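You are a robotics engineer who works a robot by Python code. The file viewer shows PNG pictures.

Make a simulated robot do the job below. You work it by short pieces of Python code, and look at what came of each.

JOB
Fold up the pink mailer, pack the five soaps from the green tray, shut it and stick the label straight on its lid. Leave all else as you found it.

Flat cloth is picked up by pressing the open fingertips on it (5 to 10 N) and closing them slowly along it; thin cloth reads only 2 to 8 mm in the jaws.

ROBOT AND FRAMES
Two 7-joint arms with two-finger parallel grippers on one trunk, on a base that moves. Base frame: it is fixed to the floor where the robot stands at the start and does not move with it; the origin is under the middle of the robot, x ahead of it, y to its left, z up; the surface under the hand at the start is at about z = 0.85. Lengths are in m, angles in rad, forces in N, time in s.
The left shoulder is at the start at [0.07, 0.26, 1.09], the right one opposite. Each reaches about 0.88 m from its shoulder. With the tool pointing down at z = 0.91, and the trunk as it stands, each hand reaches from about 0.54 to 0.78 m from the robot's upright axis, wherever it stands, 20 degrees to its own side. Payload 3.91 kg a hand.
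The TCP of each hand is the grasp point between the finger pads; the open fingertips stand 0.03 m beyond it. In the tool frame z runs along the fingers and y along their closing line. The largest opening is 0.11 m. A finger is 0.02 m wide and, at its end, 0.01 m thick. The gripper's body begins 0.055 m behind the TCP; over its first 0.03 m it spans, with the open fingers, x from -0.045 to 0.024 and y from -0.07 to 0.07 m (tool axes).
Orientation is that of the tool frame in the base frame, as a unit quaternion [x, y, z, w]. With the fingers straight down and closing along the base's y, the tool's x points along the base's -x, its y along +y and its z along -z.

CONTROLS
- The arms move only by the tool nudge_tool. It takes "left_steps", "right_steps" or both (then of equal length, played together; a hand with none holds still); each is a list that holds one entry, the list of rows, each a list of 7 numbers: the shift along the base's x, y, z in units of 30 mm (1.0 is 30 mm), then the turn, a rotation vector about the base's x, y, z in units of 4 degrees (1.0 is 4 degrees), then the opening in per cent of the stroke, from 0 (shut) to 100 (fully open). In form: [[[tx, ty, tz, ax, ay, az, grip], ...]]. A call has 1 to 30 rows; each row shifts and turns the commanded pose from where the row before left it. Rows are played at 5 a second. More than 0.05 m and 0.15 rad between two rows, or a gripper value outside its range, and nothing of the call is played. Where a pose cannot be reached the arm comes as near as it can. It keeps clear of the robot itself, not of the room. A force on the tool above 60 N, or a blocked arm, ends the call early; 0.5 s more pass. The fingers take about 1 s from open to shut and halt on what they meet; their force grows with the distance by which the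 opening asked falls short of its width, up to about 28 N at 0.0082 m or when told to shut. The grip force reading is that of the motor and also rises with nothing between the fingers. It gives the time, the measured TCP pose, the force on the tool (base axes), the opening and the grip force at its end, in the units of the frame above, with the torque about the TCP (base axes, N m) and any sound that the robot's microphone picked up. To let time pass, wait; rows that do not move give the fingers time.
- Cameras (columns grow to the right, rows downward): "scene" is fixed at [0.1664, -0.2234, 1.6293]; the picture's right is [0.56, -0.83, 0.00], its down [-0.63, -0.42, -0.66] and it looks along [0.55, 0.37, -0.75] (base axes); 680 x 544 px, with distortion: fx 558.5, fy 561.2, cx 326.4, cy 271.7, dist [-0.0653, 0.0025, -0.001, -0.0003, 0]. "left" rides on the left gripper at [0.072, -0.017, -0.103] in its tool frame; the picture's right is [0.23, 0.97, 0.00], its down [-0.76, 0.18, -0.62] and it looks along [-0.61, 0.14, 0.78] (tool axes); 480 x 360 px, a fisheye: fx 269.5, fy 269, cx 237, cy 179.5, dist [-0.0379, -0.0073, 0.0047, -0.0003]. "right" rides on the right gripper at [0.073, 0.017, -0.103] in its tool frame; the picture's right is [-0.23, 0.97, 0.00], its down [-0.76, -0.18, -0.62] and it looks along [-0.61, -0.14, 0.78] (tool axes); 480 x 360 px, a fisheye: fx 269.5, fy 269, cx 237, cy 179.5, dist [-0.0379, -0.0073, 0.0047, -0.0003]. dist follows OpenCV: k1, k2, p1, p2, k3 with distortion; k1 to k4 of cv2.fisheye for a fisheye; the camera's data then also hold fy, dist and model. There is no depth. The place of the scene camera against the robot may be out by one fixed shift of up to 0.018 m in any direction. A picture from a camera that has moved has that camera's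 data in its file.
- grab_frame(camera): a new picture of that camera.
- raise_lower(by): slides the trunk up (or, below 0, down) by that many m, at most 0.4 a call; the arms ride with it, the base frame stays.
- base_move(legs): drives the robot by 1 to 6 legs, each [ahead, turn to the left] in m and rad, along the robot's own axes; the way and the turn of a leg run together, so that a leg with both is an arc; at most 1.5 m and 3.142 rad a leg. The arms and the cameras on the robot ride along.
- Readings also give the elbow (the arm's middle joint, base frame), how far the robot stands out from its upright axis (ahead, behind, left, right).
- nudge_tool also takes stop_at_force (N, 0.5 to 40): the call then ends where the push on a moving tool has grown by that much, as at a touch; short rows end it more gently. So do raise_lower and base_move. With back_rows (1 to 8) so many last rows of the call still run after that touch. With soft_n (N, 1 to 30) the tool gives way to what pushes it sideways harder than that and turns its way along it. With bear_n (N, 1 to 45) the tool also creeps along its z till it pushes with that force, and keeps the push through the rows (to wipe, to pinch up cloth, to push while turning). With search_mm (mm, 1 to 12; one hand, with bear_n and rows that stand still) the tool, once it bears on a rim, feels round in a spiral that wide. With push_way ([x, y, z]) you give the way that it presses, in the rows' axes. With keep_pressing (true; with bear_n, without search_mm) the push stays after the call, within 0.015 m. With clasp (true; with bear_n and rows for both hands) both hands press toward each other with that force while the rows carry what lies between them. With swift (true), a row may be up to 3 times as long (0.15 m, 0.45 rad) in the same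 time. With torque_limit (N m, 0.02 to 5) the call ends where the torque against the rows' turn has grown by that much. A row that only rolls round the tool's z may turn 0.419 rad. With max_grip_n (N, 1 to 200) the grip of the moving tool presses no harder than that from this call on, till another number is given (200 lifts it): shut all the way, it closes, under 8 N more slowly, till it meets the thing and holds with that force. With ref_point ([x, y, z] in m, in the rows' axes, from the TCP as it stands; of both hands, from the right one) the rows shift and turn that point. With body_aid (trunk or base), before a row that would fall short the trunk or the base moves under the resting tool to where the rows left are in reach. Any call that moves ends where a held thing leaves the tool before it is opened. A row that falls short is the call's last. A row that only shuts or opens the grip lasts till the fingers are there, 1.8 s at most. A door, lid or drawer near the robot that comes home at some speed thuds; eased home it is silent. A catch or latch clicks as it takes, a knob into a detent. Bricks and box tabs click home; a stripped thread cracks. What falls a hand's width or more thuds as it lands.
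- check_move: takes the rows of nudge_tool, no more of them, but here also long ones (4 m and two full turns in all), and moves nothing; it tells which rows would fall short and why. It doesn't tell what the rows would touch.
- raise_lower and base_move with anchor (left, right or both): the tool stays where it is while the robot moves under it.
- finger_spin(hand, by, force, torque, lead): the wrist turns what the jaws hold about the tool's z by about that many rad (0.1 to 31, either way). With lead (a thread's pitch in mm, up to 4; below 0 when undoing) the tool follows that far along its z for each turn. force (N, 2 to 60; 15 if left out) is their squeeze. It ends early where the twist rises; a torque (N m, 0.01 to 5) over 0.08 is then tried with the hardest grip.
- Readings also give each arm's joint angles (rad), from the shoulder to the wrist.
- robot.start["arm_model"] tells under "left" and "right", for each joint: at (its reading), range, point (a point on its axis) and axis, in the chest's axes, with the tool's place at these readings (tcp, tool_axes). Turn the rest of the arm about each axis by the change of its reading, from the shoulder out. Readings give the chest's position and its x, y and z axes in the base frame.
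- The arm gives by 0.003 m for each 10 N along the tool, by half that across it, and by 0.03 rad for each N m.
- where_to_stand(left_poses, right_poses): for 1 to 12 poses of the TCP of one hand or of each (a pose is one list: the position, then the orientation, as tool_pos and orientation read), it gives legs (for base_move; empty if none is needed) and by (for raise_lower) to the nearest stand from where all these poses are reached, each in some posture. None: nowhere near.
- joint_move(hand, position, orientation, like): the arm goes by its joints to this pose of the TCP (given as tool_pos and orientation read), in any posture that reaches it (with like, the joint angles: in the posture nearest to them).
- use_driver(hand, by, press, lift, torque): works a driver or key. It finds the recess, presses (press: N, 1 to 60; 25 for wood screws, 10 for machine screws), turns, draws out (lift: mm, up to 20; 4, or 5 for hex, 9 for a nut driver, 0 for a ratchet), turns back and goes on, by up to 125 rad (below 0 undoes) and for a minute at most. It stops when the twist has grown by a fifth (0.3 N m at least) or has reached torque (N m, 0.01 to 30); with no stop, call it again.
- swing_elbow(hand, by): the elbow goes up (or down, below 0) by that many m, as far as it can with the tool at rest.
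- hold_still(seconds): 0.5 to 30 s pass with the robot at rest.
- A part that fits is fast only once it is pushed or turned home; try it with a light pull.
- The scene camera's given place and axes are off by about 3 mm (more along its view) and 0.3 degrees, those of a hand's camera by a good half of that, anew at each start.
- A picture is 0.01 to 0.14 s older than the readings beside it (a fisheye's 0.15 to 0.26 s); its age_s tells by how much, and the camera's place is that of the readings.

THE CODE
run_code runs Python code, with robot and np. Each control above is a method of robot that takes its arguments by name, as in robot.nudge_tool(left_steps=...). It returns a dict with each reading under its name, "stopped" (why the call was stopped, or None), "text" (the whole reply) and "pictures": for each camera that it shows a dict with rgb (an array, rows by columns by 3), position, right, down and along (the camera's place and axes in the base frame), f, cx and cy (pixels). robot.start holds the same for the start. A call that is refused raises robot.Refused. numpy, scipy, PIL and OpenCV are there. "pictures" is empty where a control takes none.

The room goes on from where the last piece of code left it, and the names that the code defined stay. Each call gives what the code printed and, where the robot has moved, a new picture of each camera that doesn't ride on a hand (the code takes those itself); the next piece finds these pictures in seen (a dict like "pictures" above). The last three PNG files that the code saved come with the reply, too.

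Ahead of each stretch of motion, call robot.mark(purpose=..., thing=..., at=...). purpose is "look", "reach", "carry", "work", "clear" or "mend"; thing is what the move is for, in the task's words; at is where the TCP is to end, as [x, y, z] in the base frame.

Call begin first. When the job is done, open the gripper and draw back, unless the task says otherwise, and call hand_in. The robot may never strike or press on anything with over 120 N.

Request:
begin()

```text
The code runs in /workdir/runs/start0.
t: 0.0
left_tool_pos: [0.5489, 0.2945, 0.9925]
left_orientation: [0.0, 1.0, 0.0, 0.001]
left_wrist_force: [-0.3, 0.3, -0.3]
left_wrist_torque: [-0.01, 0.03, 0.04]
left_finger_gap: 0.11
left_gripper_force: 0.0
left_joint angles: [2.147, 0.574, -1.998, 1.616, -1.459, 0.469, 2.534]
left_elbow: [0.3565, 0.4449, 1.2597]
right_tool_pos: [0.4243, -0.1727, 1.0362]
right_orientation: [0.001, 1.0, 0.0, 0.0]
right_wrist_force: [0.7, -0.1, -0.3]
right_wrist_torque: [-0.01, 0.01, 0.03]
right_finger_gap: 0.11
right_gripper_force: 0.0
right_joint angles: [2.611, 0.323, -2.309, 2.129, -0.794, 0.67, -3.011]
right_elbow: [0.2718, -0.3594, 1.3952]
trunk travel left (down, up): [-0.6, 0.34]
robot x, y, heading: [-0.0015, -0.0004, 0.001]
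stands out: [0.603, 0.284, 0.523, 0.433]
chest position: [0.0002, 0.0003, 1.0894]
chest axes: [[1.0, 0.0, -0.0002], [0.0, 1.0, -0.0001], [0.0002, 0.0001, 1.0]]
at 0 s; pictures: scene
```

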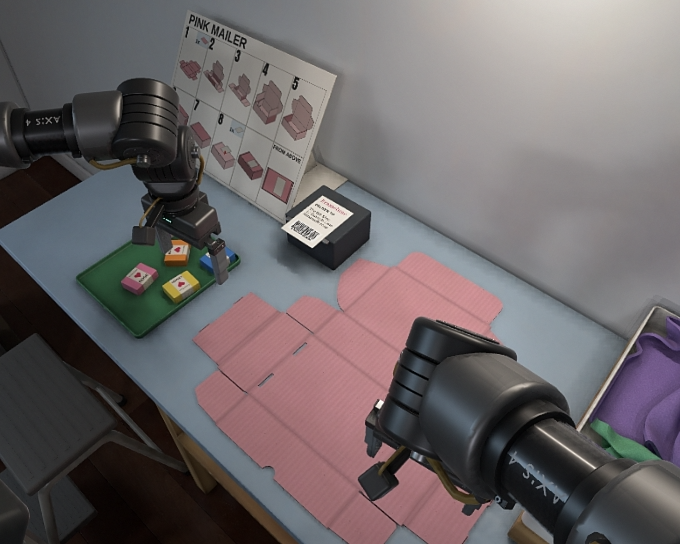

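```python
from PIL import Image
import cv2, json
print(robot.start.keys())
for k,v in robot.start.items():
    if k not in('pictures','text'): print(k, v)
P={}
for c in ['scene','left','right']:
    r=robot.grab_frame(camera=c)
    p=r['pictures'][c]; P[c]=p
    print(c,{k:v for k,v in p.items() if k!='rgb'})
    im=Image.fromarray(p['rgb']); im=im.resize((im.width*2,im.height*2),Image.LANCZOS); im.save(f'{c}0.png')
```

```text
dict_keys(['stopped', 'text', 't', 'left_tool_pos', 'left_orientation', 'left_wrist_force', 'left_wrist_torque', 'left_finger_gap', 'left_gripper_force', 'left_joint angles', 'left_elbow', 'right_tool_pos', 'right_orientation', 'right_wrist_force', 'right_wrist_torque', 'right_finger_gap', 'right_gripper_force', 'right_joint angles', 'right_elbow', 'trunk travel left (down, up)', 'robot x, y, heading', 'stands out', 'chest position', 'chest axes', 'pictures', 'arm_model'])
stopped None
t 0.0
left_tool_pos [0.5489, 0.2945, 0.9925]
left_orientation [0.0, 1.0, 0.0, 0.001]
left_wrist_force [-0.3, 0.3, -0.3]
left_wrist_torque [-0.01, 0.03, 0.04]
left_finger_gap 0.11
left_gripper_force 0.0
left_joint angles [2.147, 0.574, -1.998, 1.616, -1.459, 0.469, 2.534]
left_elbow [0.3565, 0.4449, 1.2597]
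right_tool_pos [0.4243, -0.1727, 1.0362]
right_orientation [0.001, 1.0, 0.0, 0.0]
right_wrist_force [0.7, -0.1, -0.3]
right_wrist_torque [-0.01, 0.01, 0.03]
right_finger_gap 0.11
right_gripper_force 0.0
right_joint angles [2.611, 0.323, -2.309, 2.129, -0.794, 0.67, -3.011]
right_elbow [0.2718, -0.3594, 1.3952]
trunk travel left (down, up) [-0.6, 0.34]
robot x, y, heading [-0.0015, -0.0004, 0.001]
stands out [0.603, 0.284, 0.523, 0.433]
chest position [0.0002, 0.0003, 1.0894]
chest axes [[1.0, 0.0, -0.0002], [0.0, 1.0, -0.0001], [0.0002, 0.0001, 1.0]]
arm_model {'left': {'at': [2.14606, 0.57491, -1.99788, 1.61548, -1.45997, 0.46967, 2.53404], 'range': [[-1.15192, 2.96706], [-0.40143, 2.56563], [-2.56563, 2.56563], [0.03491, 2.51327], [-1.46608, 1.46608], [-2.00713, 2.00713], [-3.00197, 3.00197]], 'point': [[0.0698, 0.1877, 0.0001], [0.0698, 0.2601, 0.0001], [0.1497, 0.3218, 0.0519], [0.3561, 0.4421, 0.1705], [0.52, 0.2752, 0.1617], [0.5489, 0.2952, 0.0925], [0.5489, 0.2952, 0.0375]], 'axis': [[0.0, -1.0, -0.0001], [-0.5441, 0.0, 0.839], [-0.7041, -0.5437, -0.4567], [0.3063, 0.3477, -0.8862], [-0.732, -0.509, -0.4528], [-0.5709, 0.821, 0.0], [-0.0001, 0.0, 1.0]], 'slides': [False, False, False, False, False, False, False], 'tcp': [0.5489, 0.2952, -0.0975], 'tool_axes': [[-1.0, -0.0001, -0.0001], [-0.0001, 1.0, 0.0], [0.0001, 0.0, -1.0]]}, 'right': {'at': [2.61189, 0.32341, -2.30855, 2.12913, -0.79325, 0.67003, -3.00999], 'range': [[-1.15192, 2.96706], [-0.40143, 2.56563], [-2.56563, 2.56563], [0.03491, 2.51327], [-1.46608, 1.46608], [-2.00713, 2.00713], [-3.00197, 3.00197]], 'point': [[0.0698, -0.1878, 0.0001], [0.0698, -0.2602, 0.0001], [0.1242, -0.2963, 0.093], [0.2727, -0.3588, 0.3055], [0.3756, -0.1784, 0.1972], [0.4234, -0.1721, 0.1365], [0.4234, -0.1721, 0.0815]], 'axis':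 [[0.0, -1.0, -0.0001], [0.863, 0.0, -0.5052], [0.479, -0.3179, 0.8182], [-0.5306, 0.6377, 0.5584], [0.7767, 0.102, 0.6216], [-0.1304, 0.9915, 0.0001], [0.0006, 0.0002, -1.0]], 'slides': [False, False, False, False, False, False, False], 'tcp': [0.4235, -0.1721, -0.0535], 'tool_axes': [[-1.0, 0.0009, -0.0006], [0.0009, 1.0, 0.0002], [0.0006, 0.0002, -1.0]]}}
scene {'position': array([ 0.1664, -0.2234,  1.6293]), 'right': array([ 0.5574, -0.8303,  0.    ]), 'down': array([-0.6255, -0.4199, -0.6575]), 'along': array([ 0.5459,  0.3665, -0.7534]), 'f': 558.5, 'cx': 326.4, 'cy': 271.7, 'fy': 561.2, 'dist': array([-0.0653,  0.0025, -0.001 , -0.0003,  0.    ]), 'model': 'radial', 'age_s': 0.016}
left {'position': array([0.4769, 0.2786, 1.0964]), 'right': array([-0.2284,  0.9735, -0.001 ]), 'down': array([0.761 , 0.1792, 0.6234]), 'along': array([ 0.6071,  0.1417, -0.7819]), 'f': 269.5, 'cx': 237.0, 'cy': 179.5, 'fy': 269.0, 'dist': array([-0.0379, -0.0073,  0.0047, -0.0003]), 'model': 'fisheye', 'age_s': 0.226}
right {'position': array([ 0.3508, -0.1562,  1.1398]), 'right': array([2.284e-01, 9.735e-01, 6.000e-04]), 'down': array([ 0.7615, -0.179 ,  0.623 ]), 'along': array([ 0.6066, -0.1418, -0.7822]), 'f': 269.5, 'cx': 237.0, 'cy': 179.5, 'fy': 269.0, 'dist': array([-0.0379, -0.0073,  0.0047, -0.0003]), 'model': 'fisheye', 'age_s': 0.221}
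at 0 s; pictures: scene0.png, left0.png, right0.png
```

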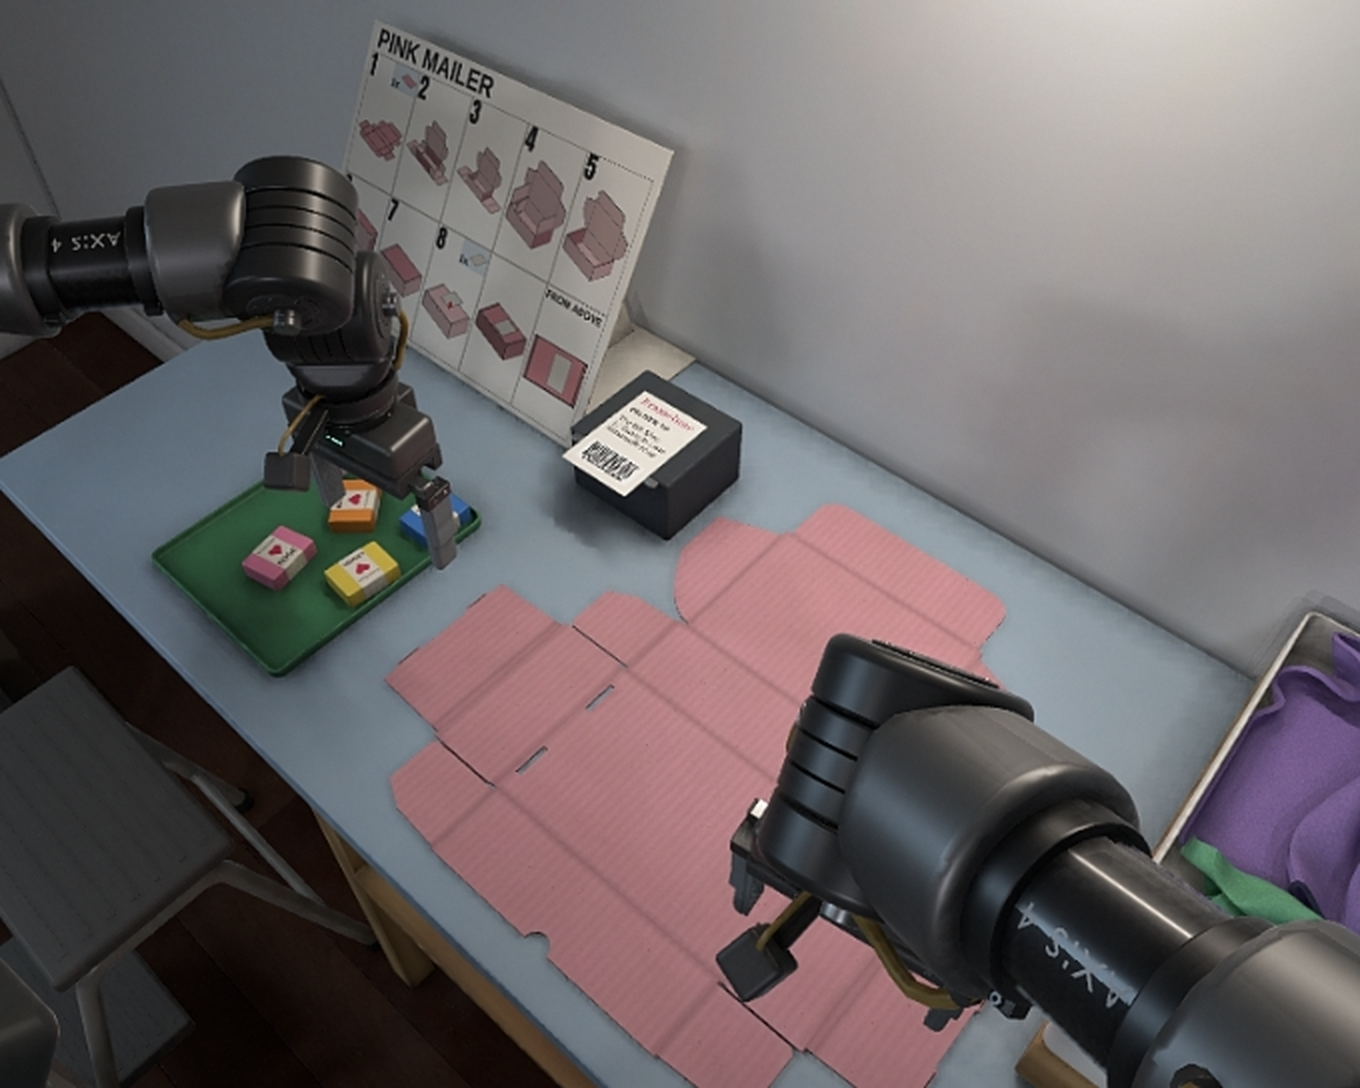

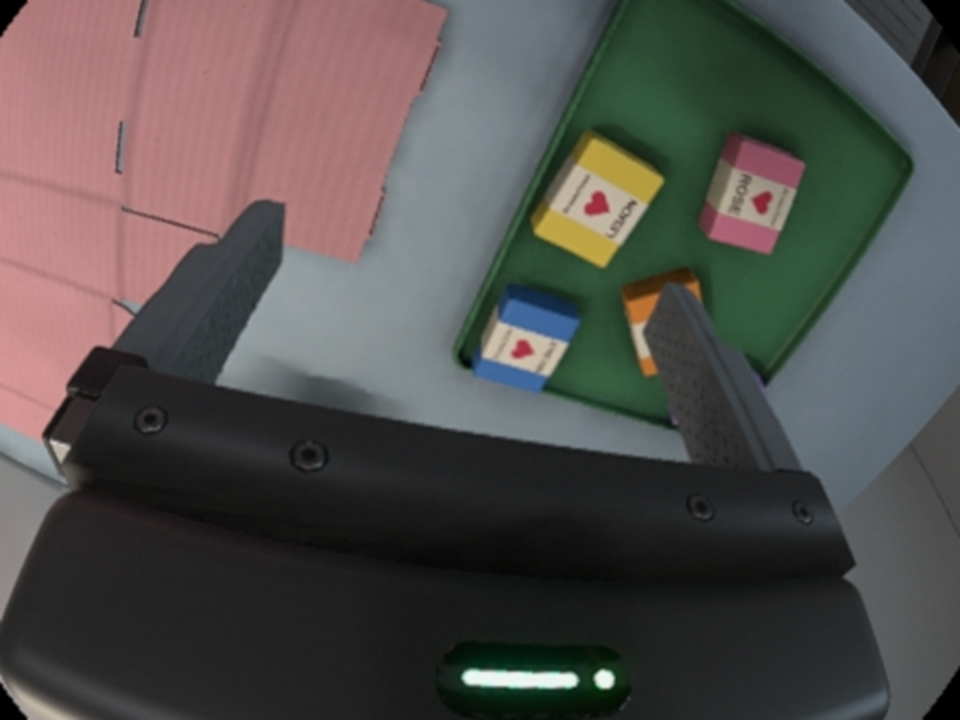

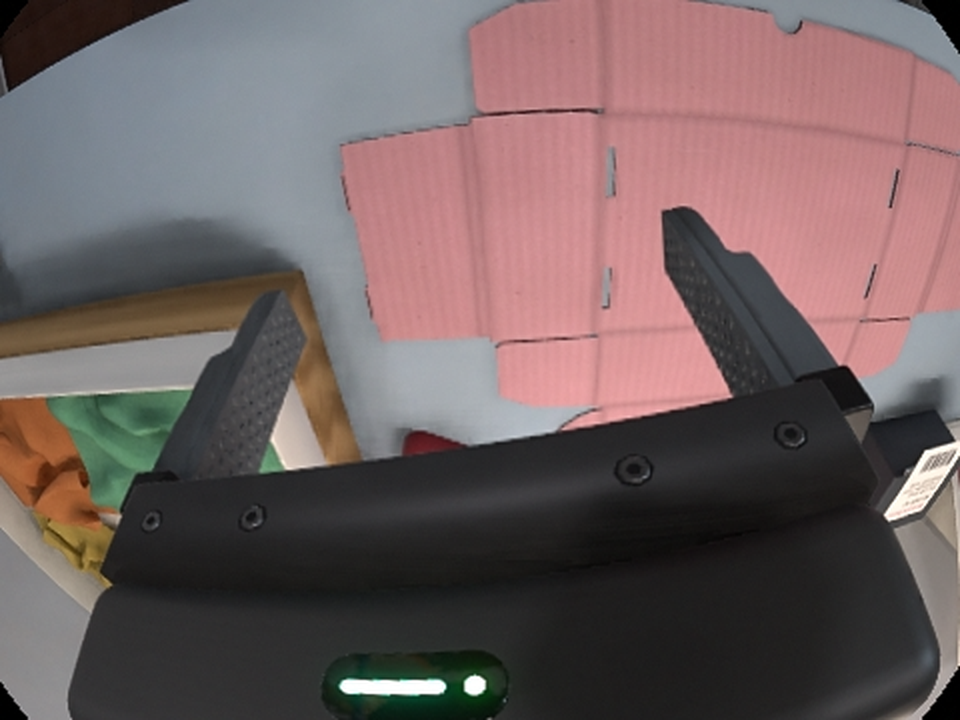

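```python
import time
from scipy.spatial.transform import Rotation as Rot
from PIL import ImageDraw
def proj(p, X):
    X=np.asarray(X,float); sh=X.shape[:-1]; X=X.reshape(-1,3)
    d=X-p['position']
    x=d@p['right']; y=d@p['down']; z=d@p['along']
    k=p['dist']; fx=p['f']; fy=p.get('fy',fx)
    if p['model']=='fisheye':
        r=np.hypot(x,y)+1e-12; th=np.arctan2(r,z)
        thd=th*(1+k[0]*th**2+k[1]*th**4+k[2]*th**6+k[3]*th**8)
        u=fx*thd*x/r+p['cx']; v=fy*thd*y/r+p['cy']
        bad=th>1.5
    else:
        a=x/z;b=y/z;r2=a*a+b*b
        rad=1+k[0]*r2+k[1]*r2**2+k[4]*r2**3
        ad=a*rad+2*k[2]*a*b+k[3]*(r2+2*a*a); bd=b*rad+k[2]*(r2+2*b*b)+2*k[3]*a*b
        u=fx*ad+p['cx']; v=fy*bd+p['cy']; bad=(z<=0)|(r2>2)
    u=np.where(bad,-1000,u); v=np.where(bad,-1000,v)
    return np.stack([u,v],-1).reshape(sh+(2,))
def ray(p,uv):
    uv=np.asarray(uv,float).reshape(-1,1,2)
    K=np.array([[p['f'],0,p['cx']],[0,p.get('fy',p['f']),p['cy']],[0,0,1]])
    if p['model']=='fisheye':
        n=cv2.fisheye.undistortPoints(uv,K,np.asarray(p['dist'],float).reshape(4,1))
    else:
        n=cv2.undistortPoints(uv,K,np.asarray(p['dist'],float))
    n=n.reshape(-1,2)
    d=n[:,:1]*p['right']+n[:,1:]*p['down']+p['along']
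    return d/np.linalg.norm(d,axis=1,keepdims=True)
def onz(p,uv,z):
    d=ray(p,uv); t=(z-p['position'][2])/d[:,2]
    o=p['position']+d*t[:,None]
    return o[0] if len(o)==1 else o
def tri(*obs):
    A=np.zeros((3,3));b=np.zeros(3);L=[]
    for p,uv in obs:
        d=ray(p,uv)[0]; M=np.eye(3)-np.outer(d,d); A+=M; b+=M@p['position']; L.append((M,p['position']))
    X=np.linalg.solve(A,b)
    return X,[round(float(np.linalg.norm(M@(X-o))),4) for M,o in L]
def ortho(p,z,xr=(0.25,0.9),yr=(-0.35,0.55),res=0.001,name=None,grid=0.05):
    xs=np.arange(xr[1],xr[0],-res); ys=np.arange(yr[1],yr[0],-res)
    XX,YY=np.meshgrid(xs,ys,indexing='ij')
    uv=proj(p,np.stack([XX,YY,np.full_like(XX,z)],-1)).astype(np.float32)
    im=cv2.remap(p['rgb'],uv[...,0],uv[...,1],cv2.INTER_CUBIC)
    I=Image.fromarray(im)
    if grid:
        D=ImageDraw.Draw(I,'RGBA')
        for x in np.arange(np.ceil(xr[0]/grid)*grid,xr[1],grid):
            r=(xr[1]-x)/res; D.line([(0,r),(I.width,r)],fill=(255,255,0,60)); D.text((2,r-10),f'{x:.2f}',fill=(255,255,0,255))
        for y in np.arange(np.ceil(yr[0]/grid)*grid,yr[1],grid):
            c=(yr[1]-y)/res; D.line([(c,0),(c,I.height)],fill=(255,255,0,60)); D.text((c+2,2),f'{y:.2f}',fill=(255,255,0,255))
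    if name: I.save(name)
    return I
def crop(p,box,s,name):
    I=Image.fromarray(p['rgb'] if isinstance(p,dict) else p).crop(box); I=I.resize((int(I.width*s),int(I.height*s)),Image.LANCZOS); I.save(name); return I
# average several scene frames to cut grain
fr=[robot.grab_frame(camera='scene')['pictures']['scene']['rgb'].astype(float) for i in range(6)]
S0=dict(P['scene']); S0['rgb']=np.mean(fr,0).astype(np.uint8)
crop(S0,(160,0,350,230),6,'card.png')
ortho(S0,0.852,name='o_scene.png',res=0.0007)
ortho(P['right'],0.852,name='o_right.png',res=0.0007)
```

```text
at 0 s; pictures: card.png, o_scene.png, o_right.png
```

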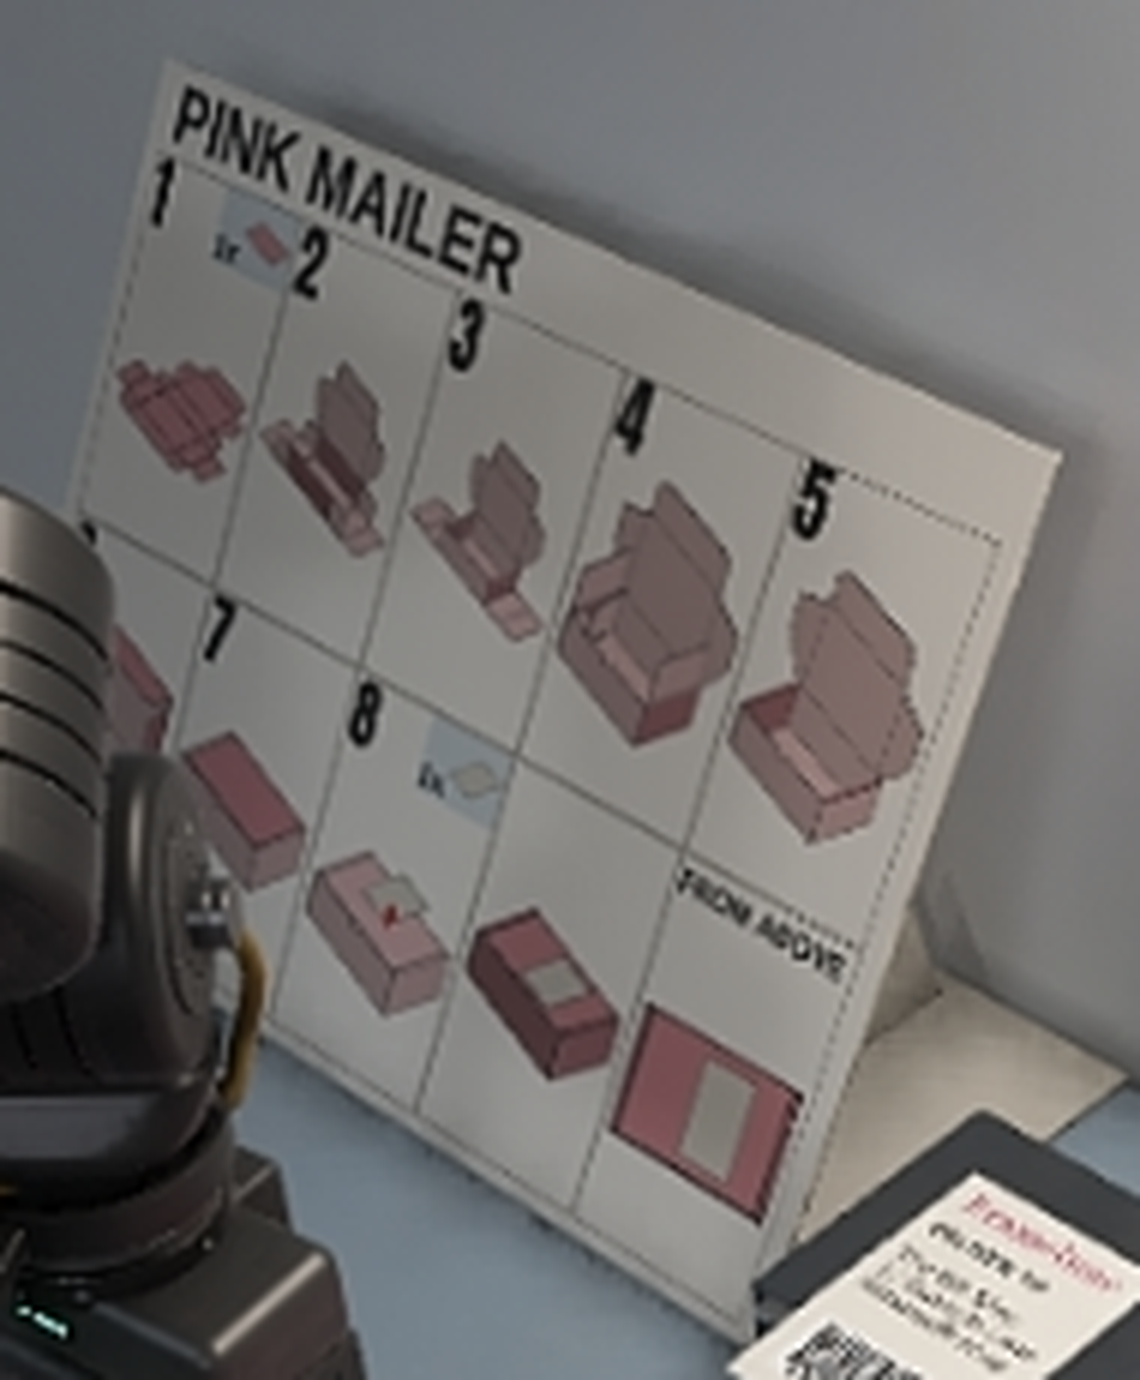

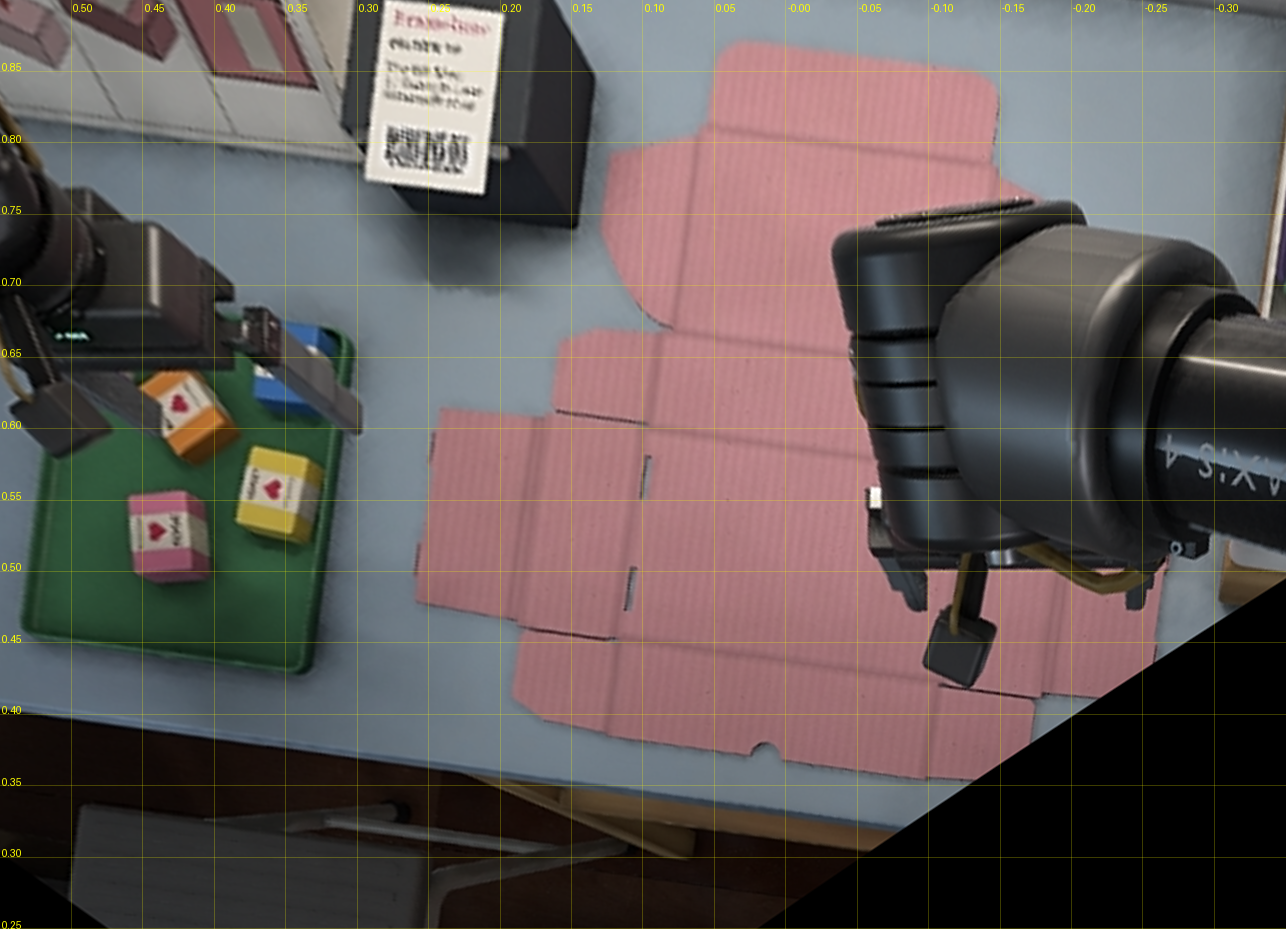

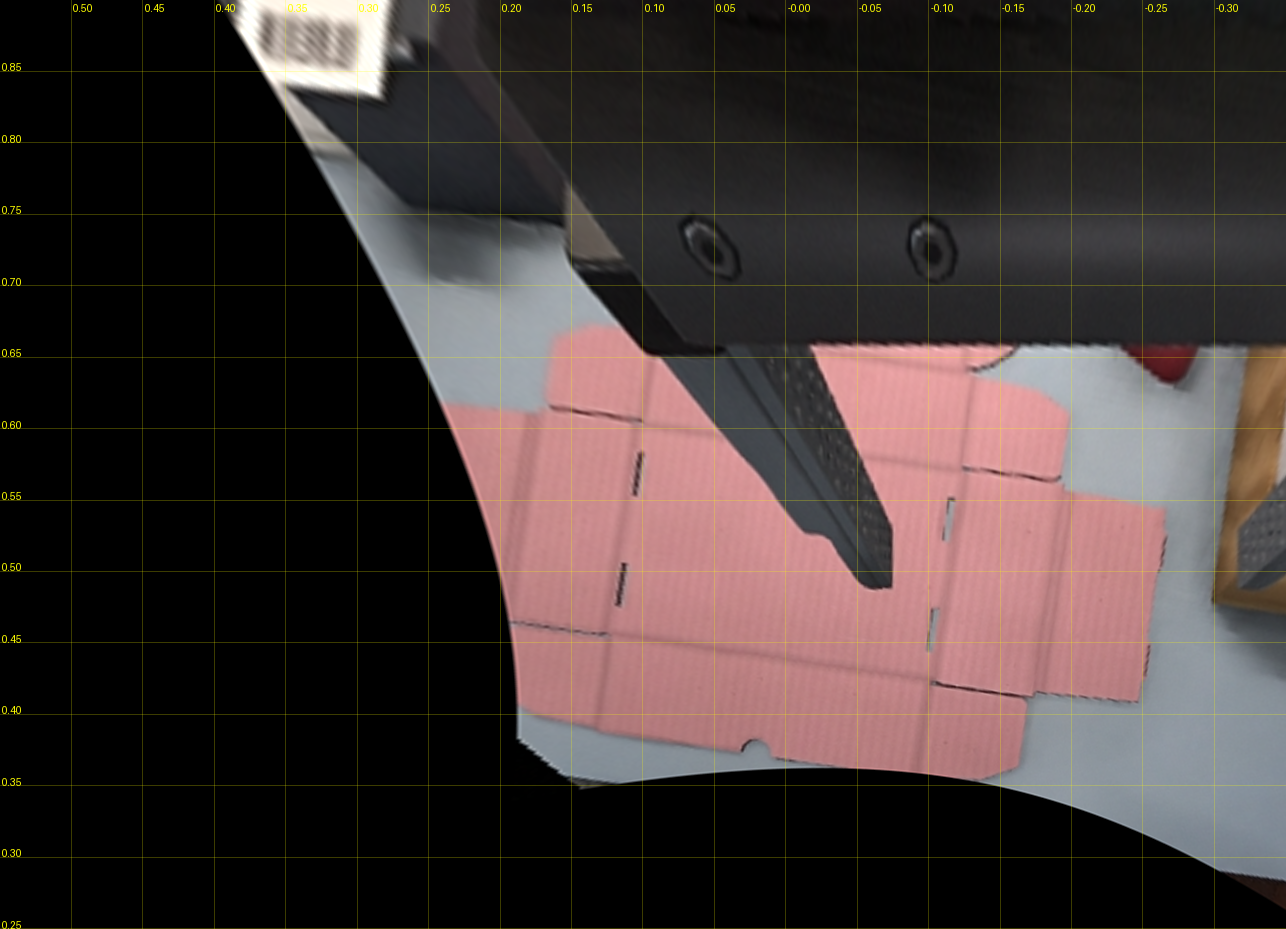

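```python
def avg(cam,n=8):
    ps=[robot.grab_frame(camera=cam)['pictures'][cam] for i in range(n)]
    p=dict(ps[-1]); p['rgb']=np.mean([q['rgb'].astype(float) for q in ps],0).round().astype(np.uint8); return p
S0=avg('scene',12); L0=avg('left',6); R0=avg('right',6)
# card: corners in px
src=np.float32([[160+165/6,58/6],[160+1062/6,457/6],[160+752/6,1340/6],[160+268/6,1035/6]])
W,H=1500,1060
dst=np.float32([[0,0],[W,0],[W,H],[W*0.37,H]])
M=cv2.getPerspectiveTransform(src,dst)
Image.fromarray(cv2.warpPerspective(S0['rgb'],M,(W,H),flags=cv2.INTER_LANCZOS4)).save('card.png')
ortho(L0,0.852,name='o_left.png',res=0.0005,xr=(0.35,0.8),yr=(0.0,0.6))
ortho(S0,0.852,name='o_scene.png',res=0.0004,xr=(0.33,0.9),yr=(-0.28,0.29),grid=None)
```

```text
at 0 s; pictures: card.png, o_left.png, o_scene.png
```

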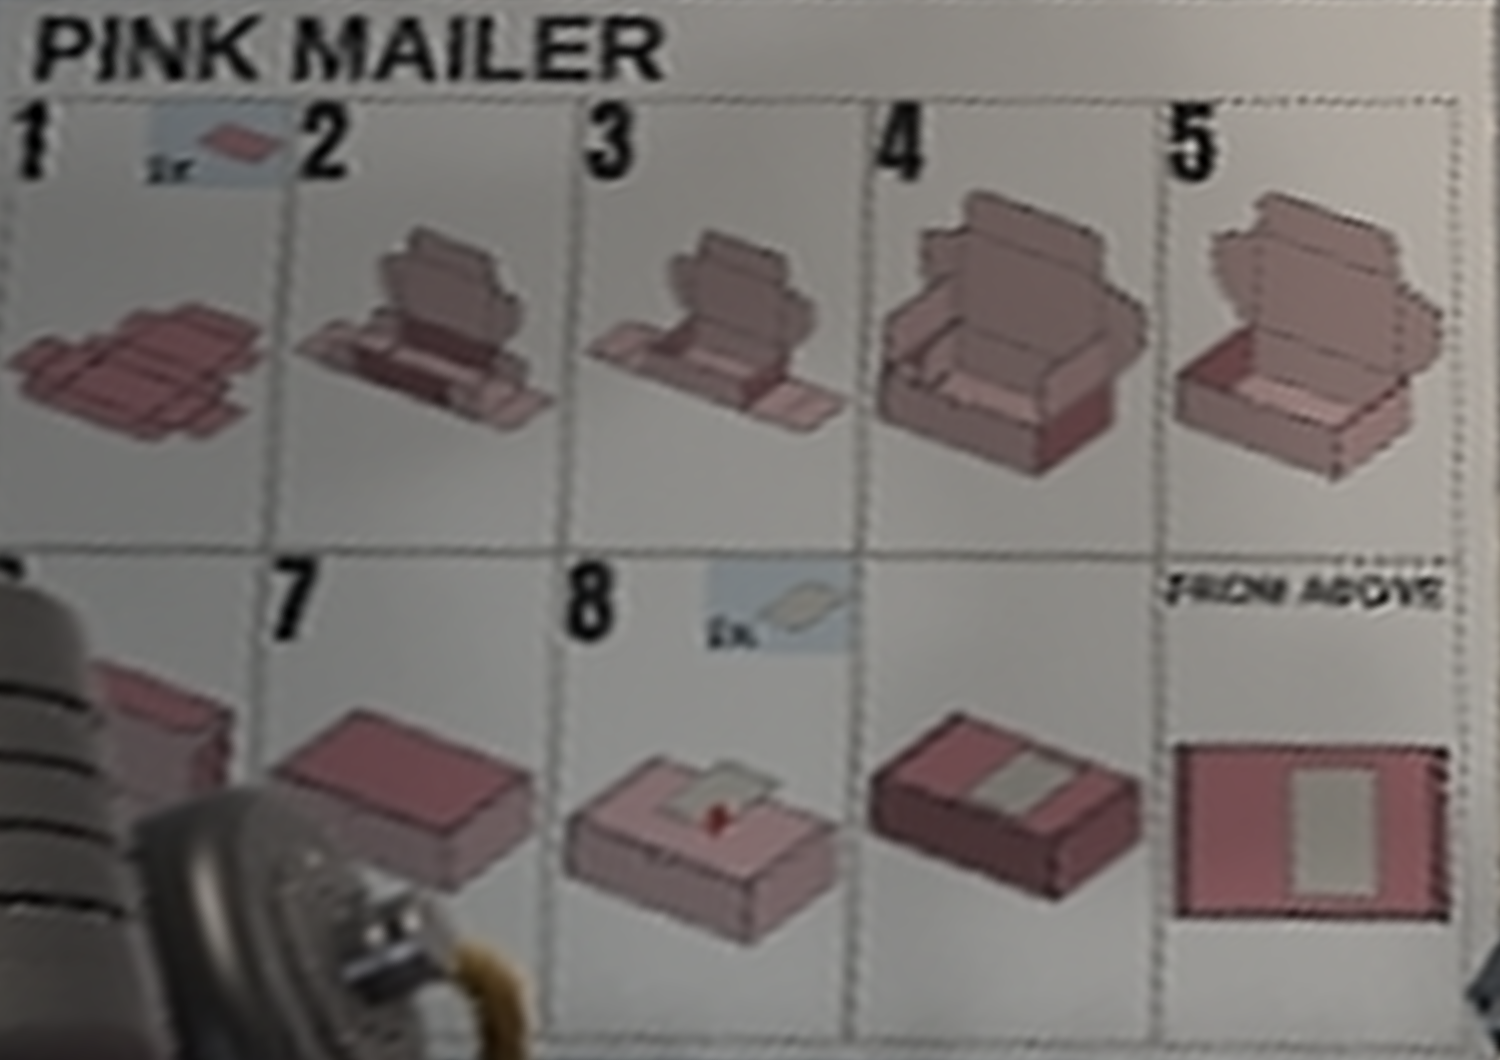

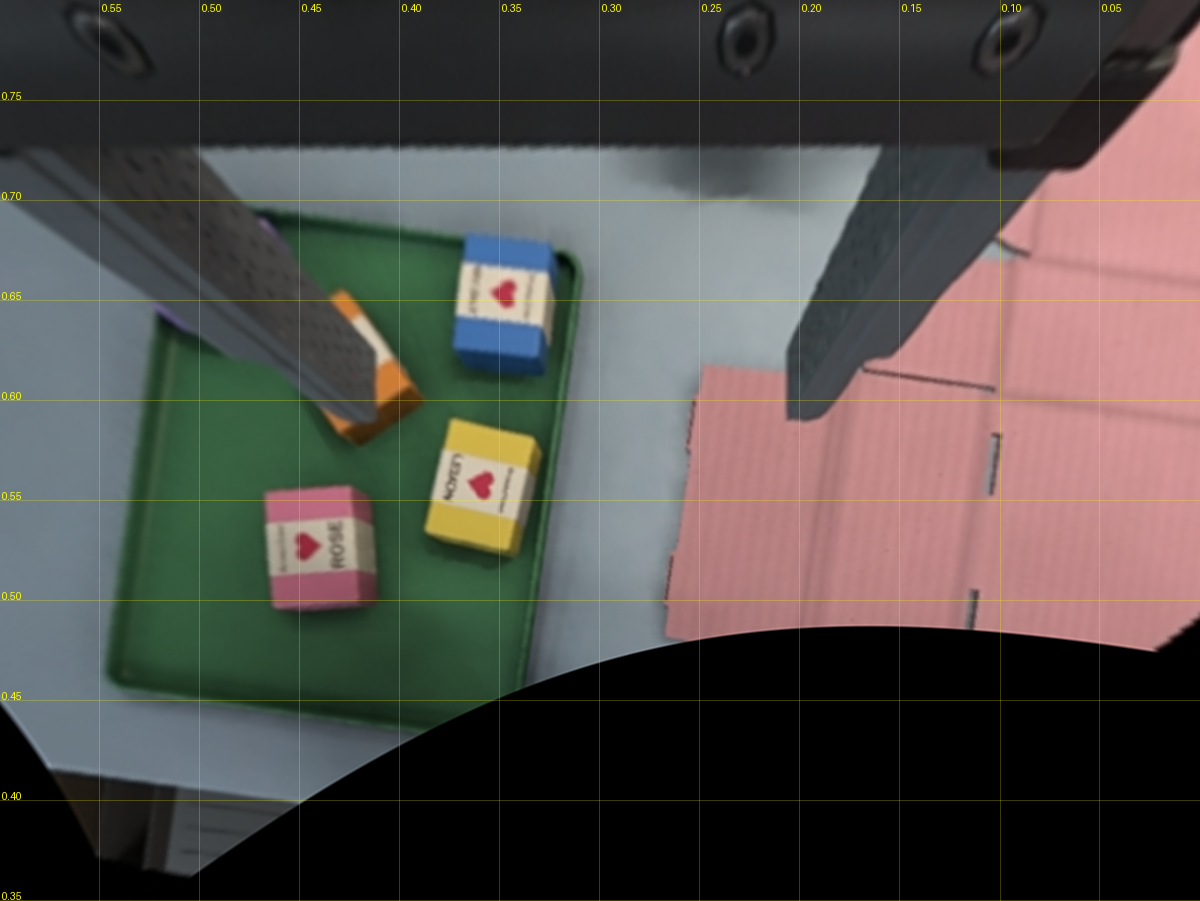

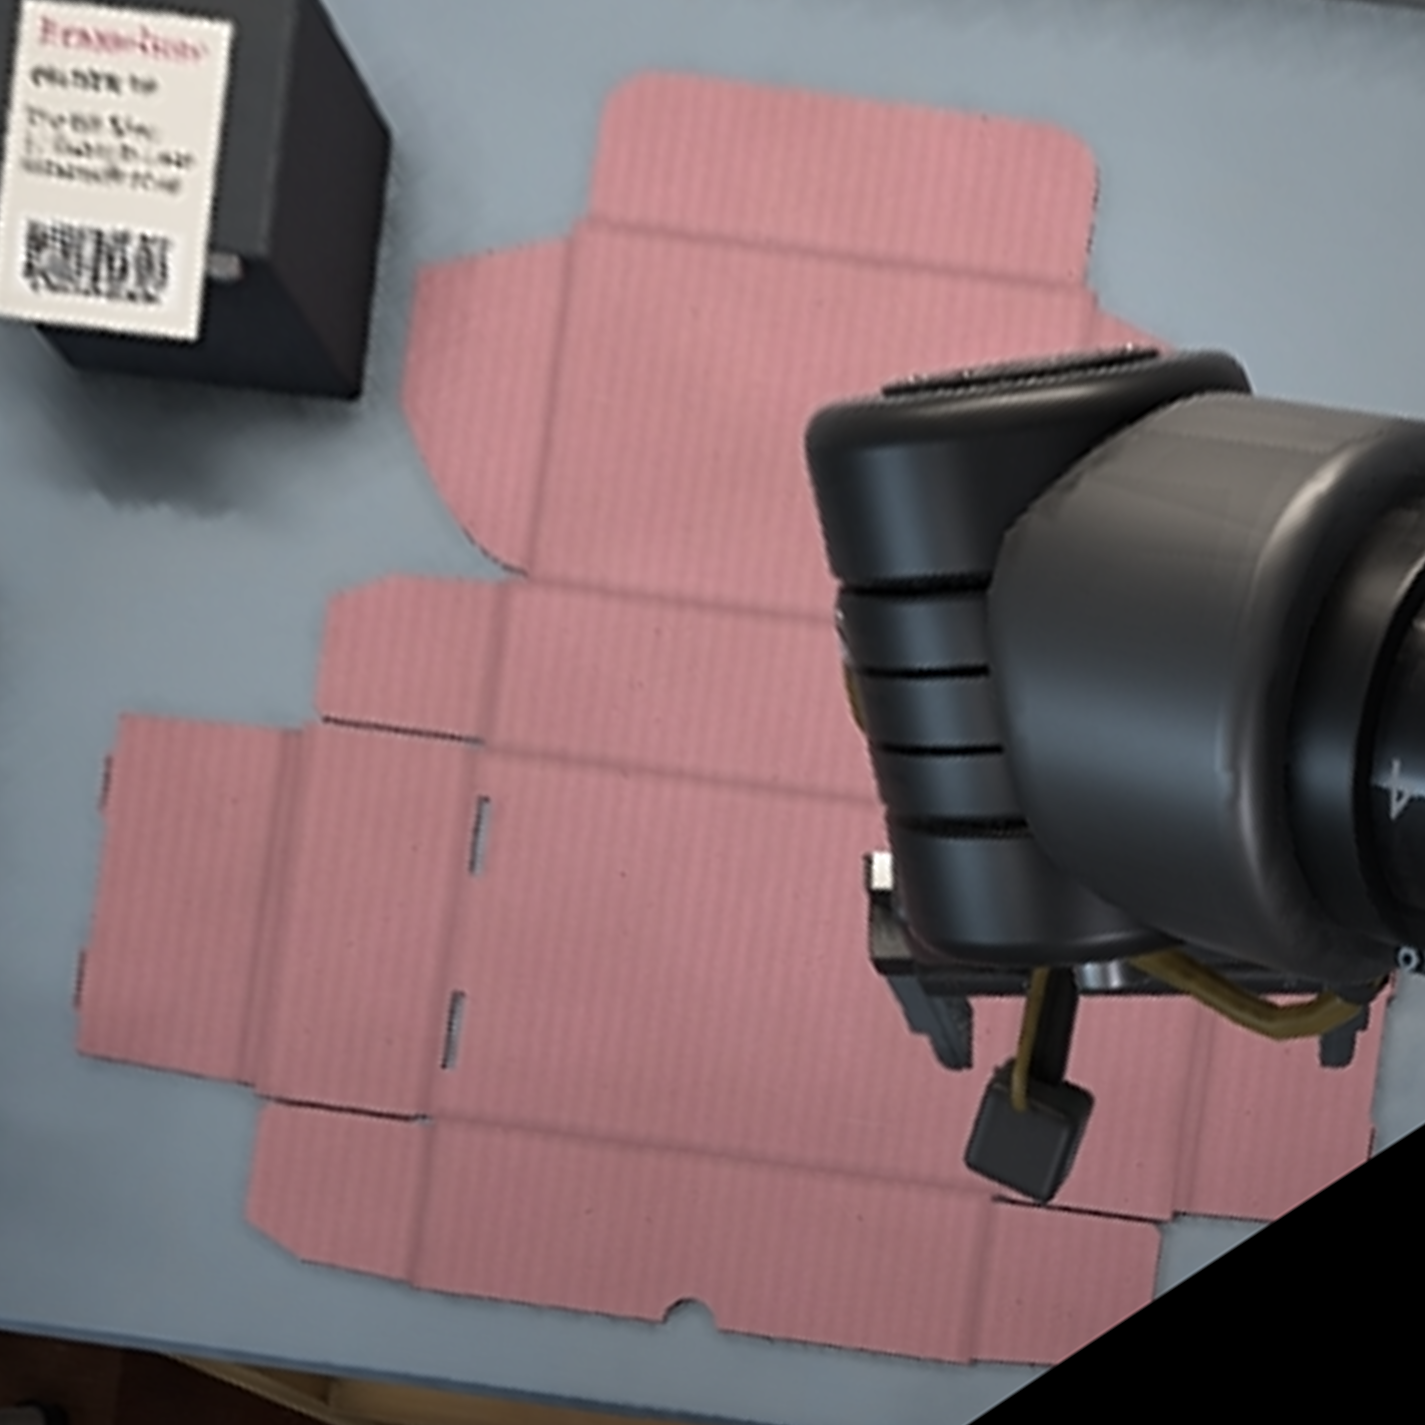

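```python
class Fr:
    def __init__(s,x,y,yaw,z=0.85):
        s.o=np.array([x,y,z]); s.yaw=yaw; c,n=np.cos(yaw),np.sin(yaw); s.R=np.array([[c,-n,0],[n,c,0],[0,0,1]])
    def w(s,p): return np.asarray(p,float)@s.R.T+s.o
    def l(s,p): return (np.asarray(p,float)-s.o)@s.R
B=Fr(0.514,0.0,np.radians(-8.7))
def orthoB(p,F,h,ur,vr,res=0.0005,name=None,grid=0.02,gam=1):
    us=np.arange(ur[1],ur[0],-res); vs=np.arange(vr[1],vr[0],-res)
    U,V=np.meshgrid(us,vs,indexing='ij')
    uv=proj(p,F.w(np.stack([U,V,np.full_like(U,h)],-1))).astype(np.float32)
    im=cv2.remap(p['rgb'],uv[...,0],uv[...,1],cv2.INTER_CUBIC)
    if gam!=1: im=(255*(im/255.)**gam).astype(np.uint8)
    I=Image.fromarray(im); D=ImageDraw.Draw(I,'RGBA')
    if grid:
        for x in np.arange(np.ceil(ur[0]/grid)*grid,ur[1],grid):
            r=(ur[1]-x)/res; D.line([(0,r),(I.width,r)],fill=(255,255,0,45)); D.text((2,r-10),f'{x*1000:.0f}',fill=(255,255,0,255))
        for y in np.arange(np.ceil(vr[0]/grid)*grid,vr[1],grid):
            c=(vr[1]-y)/res; D.line([(c,0),(c,I.height)],fill=(255,255,0,45)); D.text((c+2,2),f'{y*1000:.0f}',fill=(255,255,0,255))
    if name: I.save(name)
    return I
orthoB(R0,B,0.002,(-0.18,0.18),(-0.29,0.29),0.0004,'a.png')
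orthoB(S0,B,0.002,(-0.18,0.38),(-0.29,0.29),0.0004,'b.png')
orthoB(L0,B,0.002,(-0.08,0.2),(-0.05,0.29),0.0004,'c.png')
```

```text
at 0 s; pictures: a.png, b.png, c.png
```

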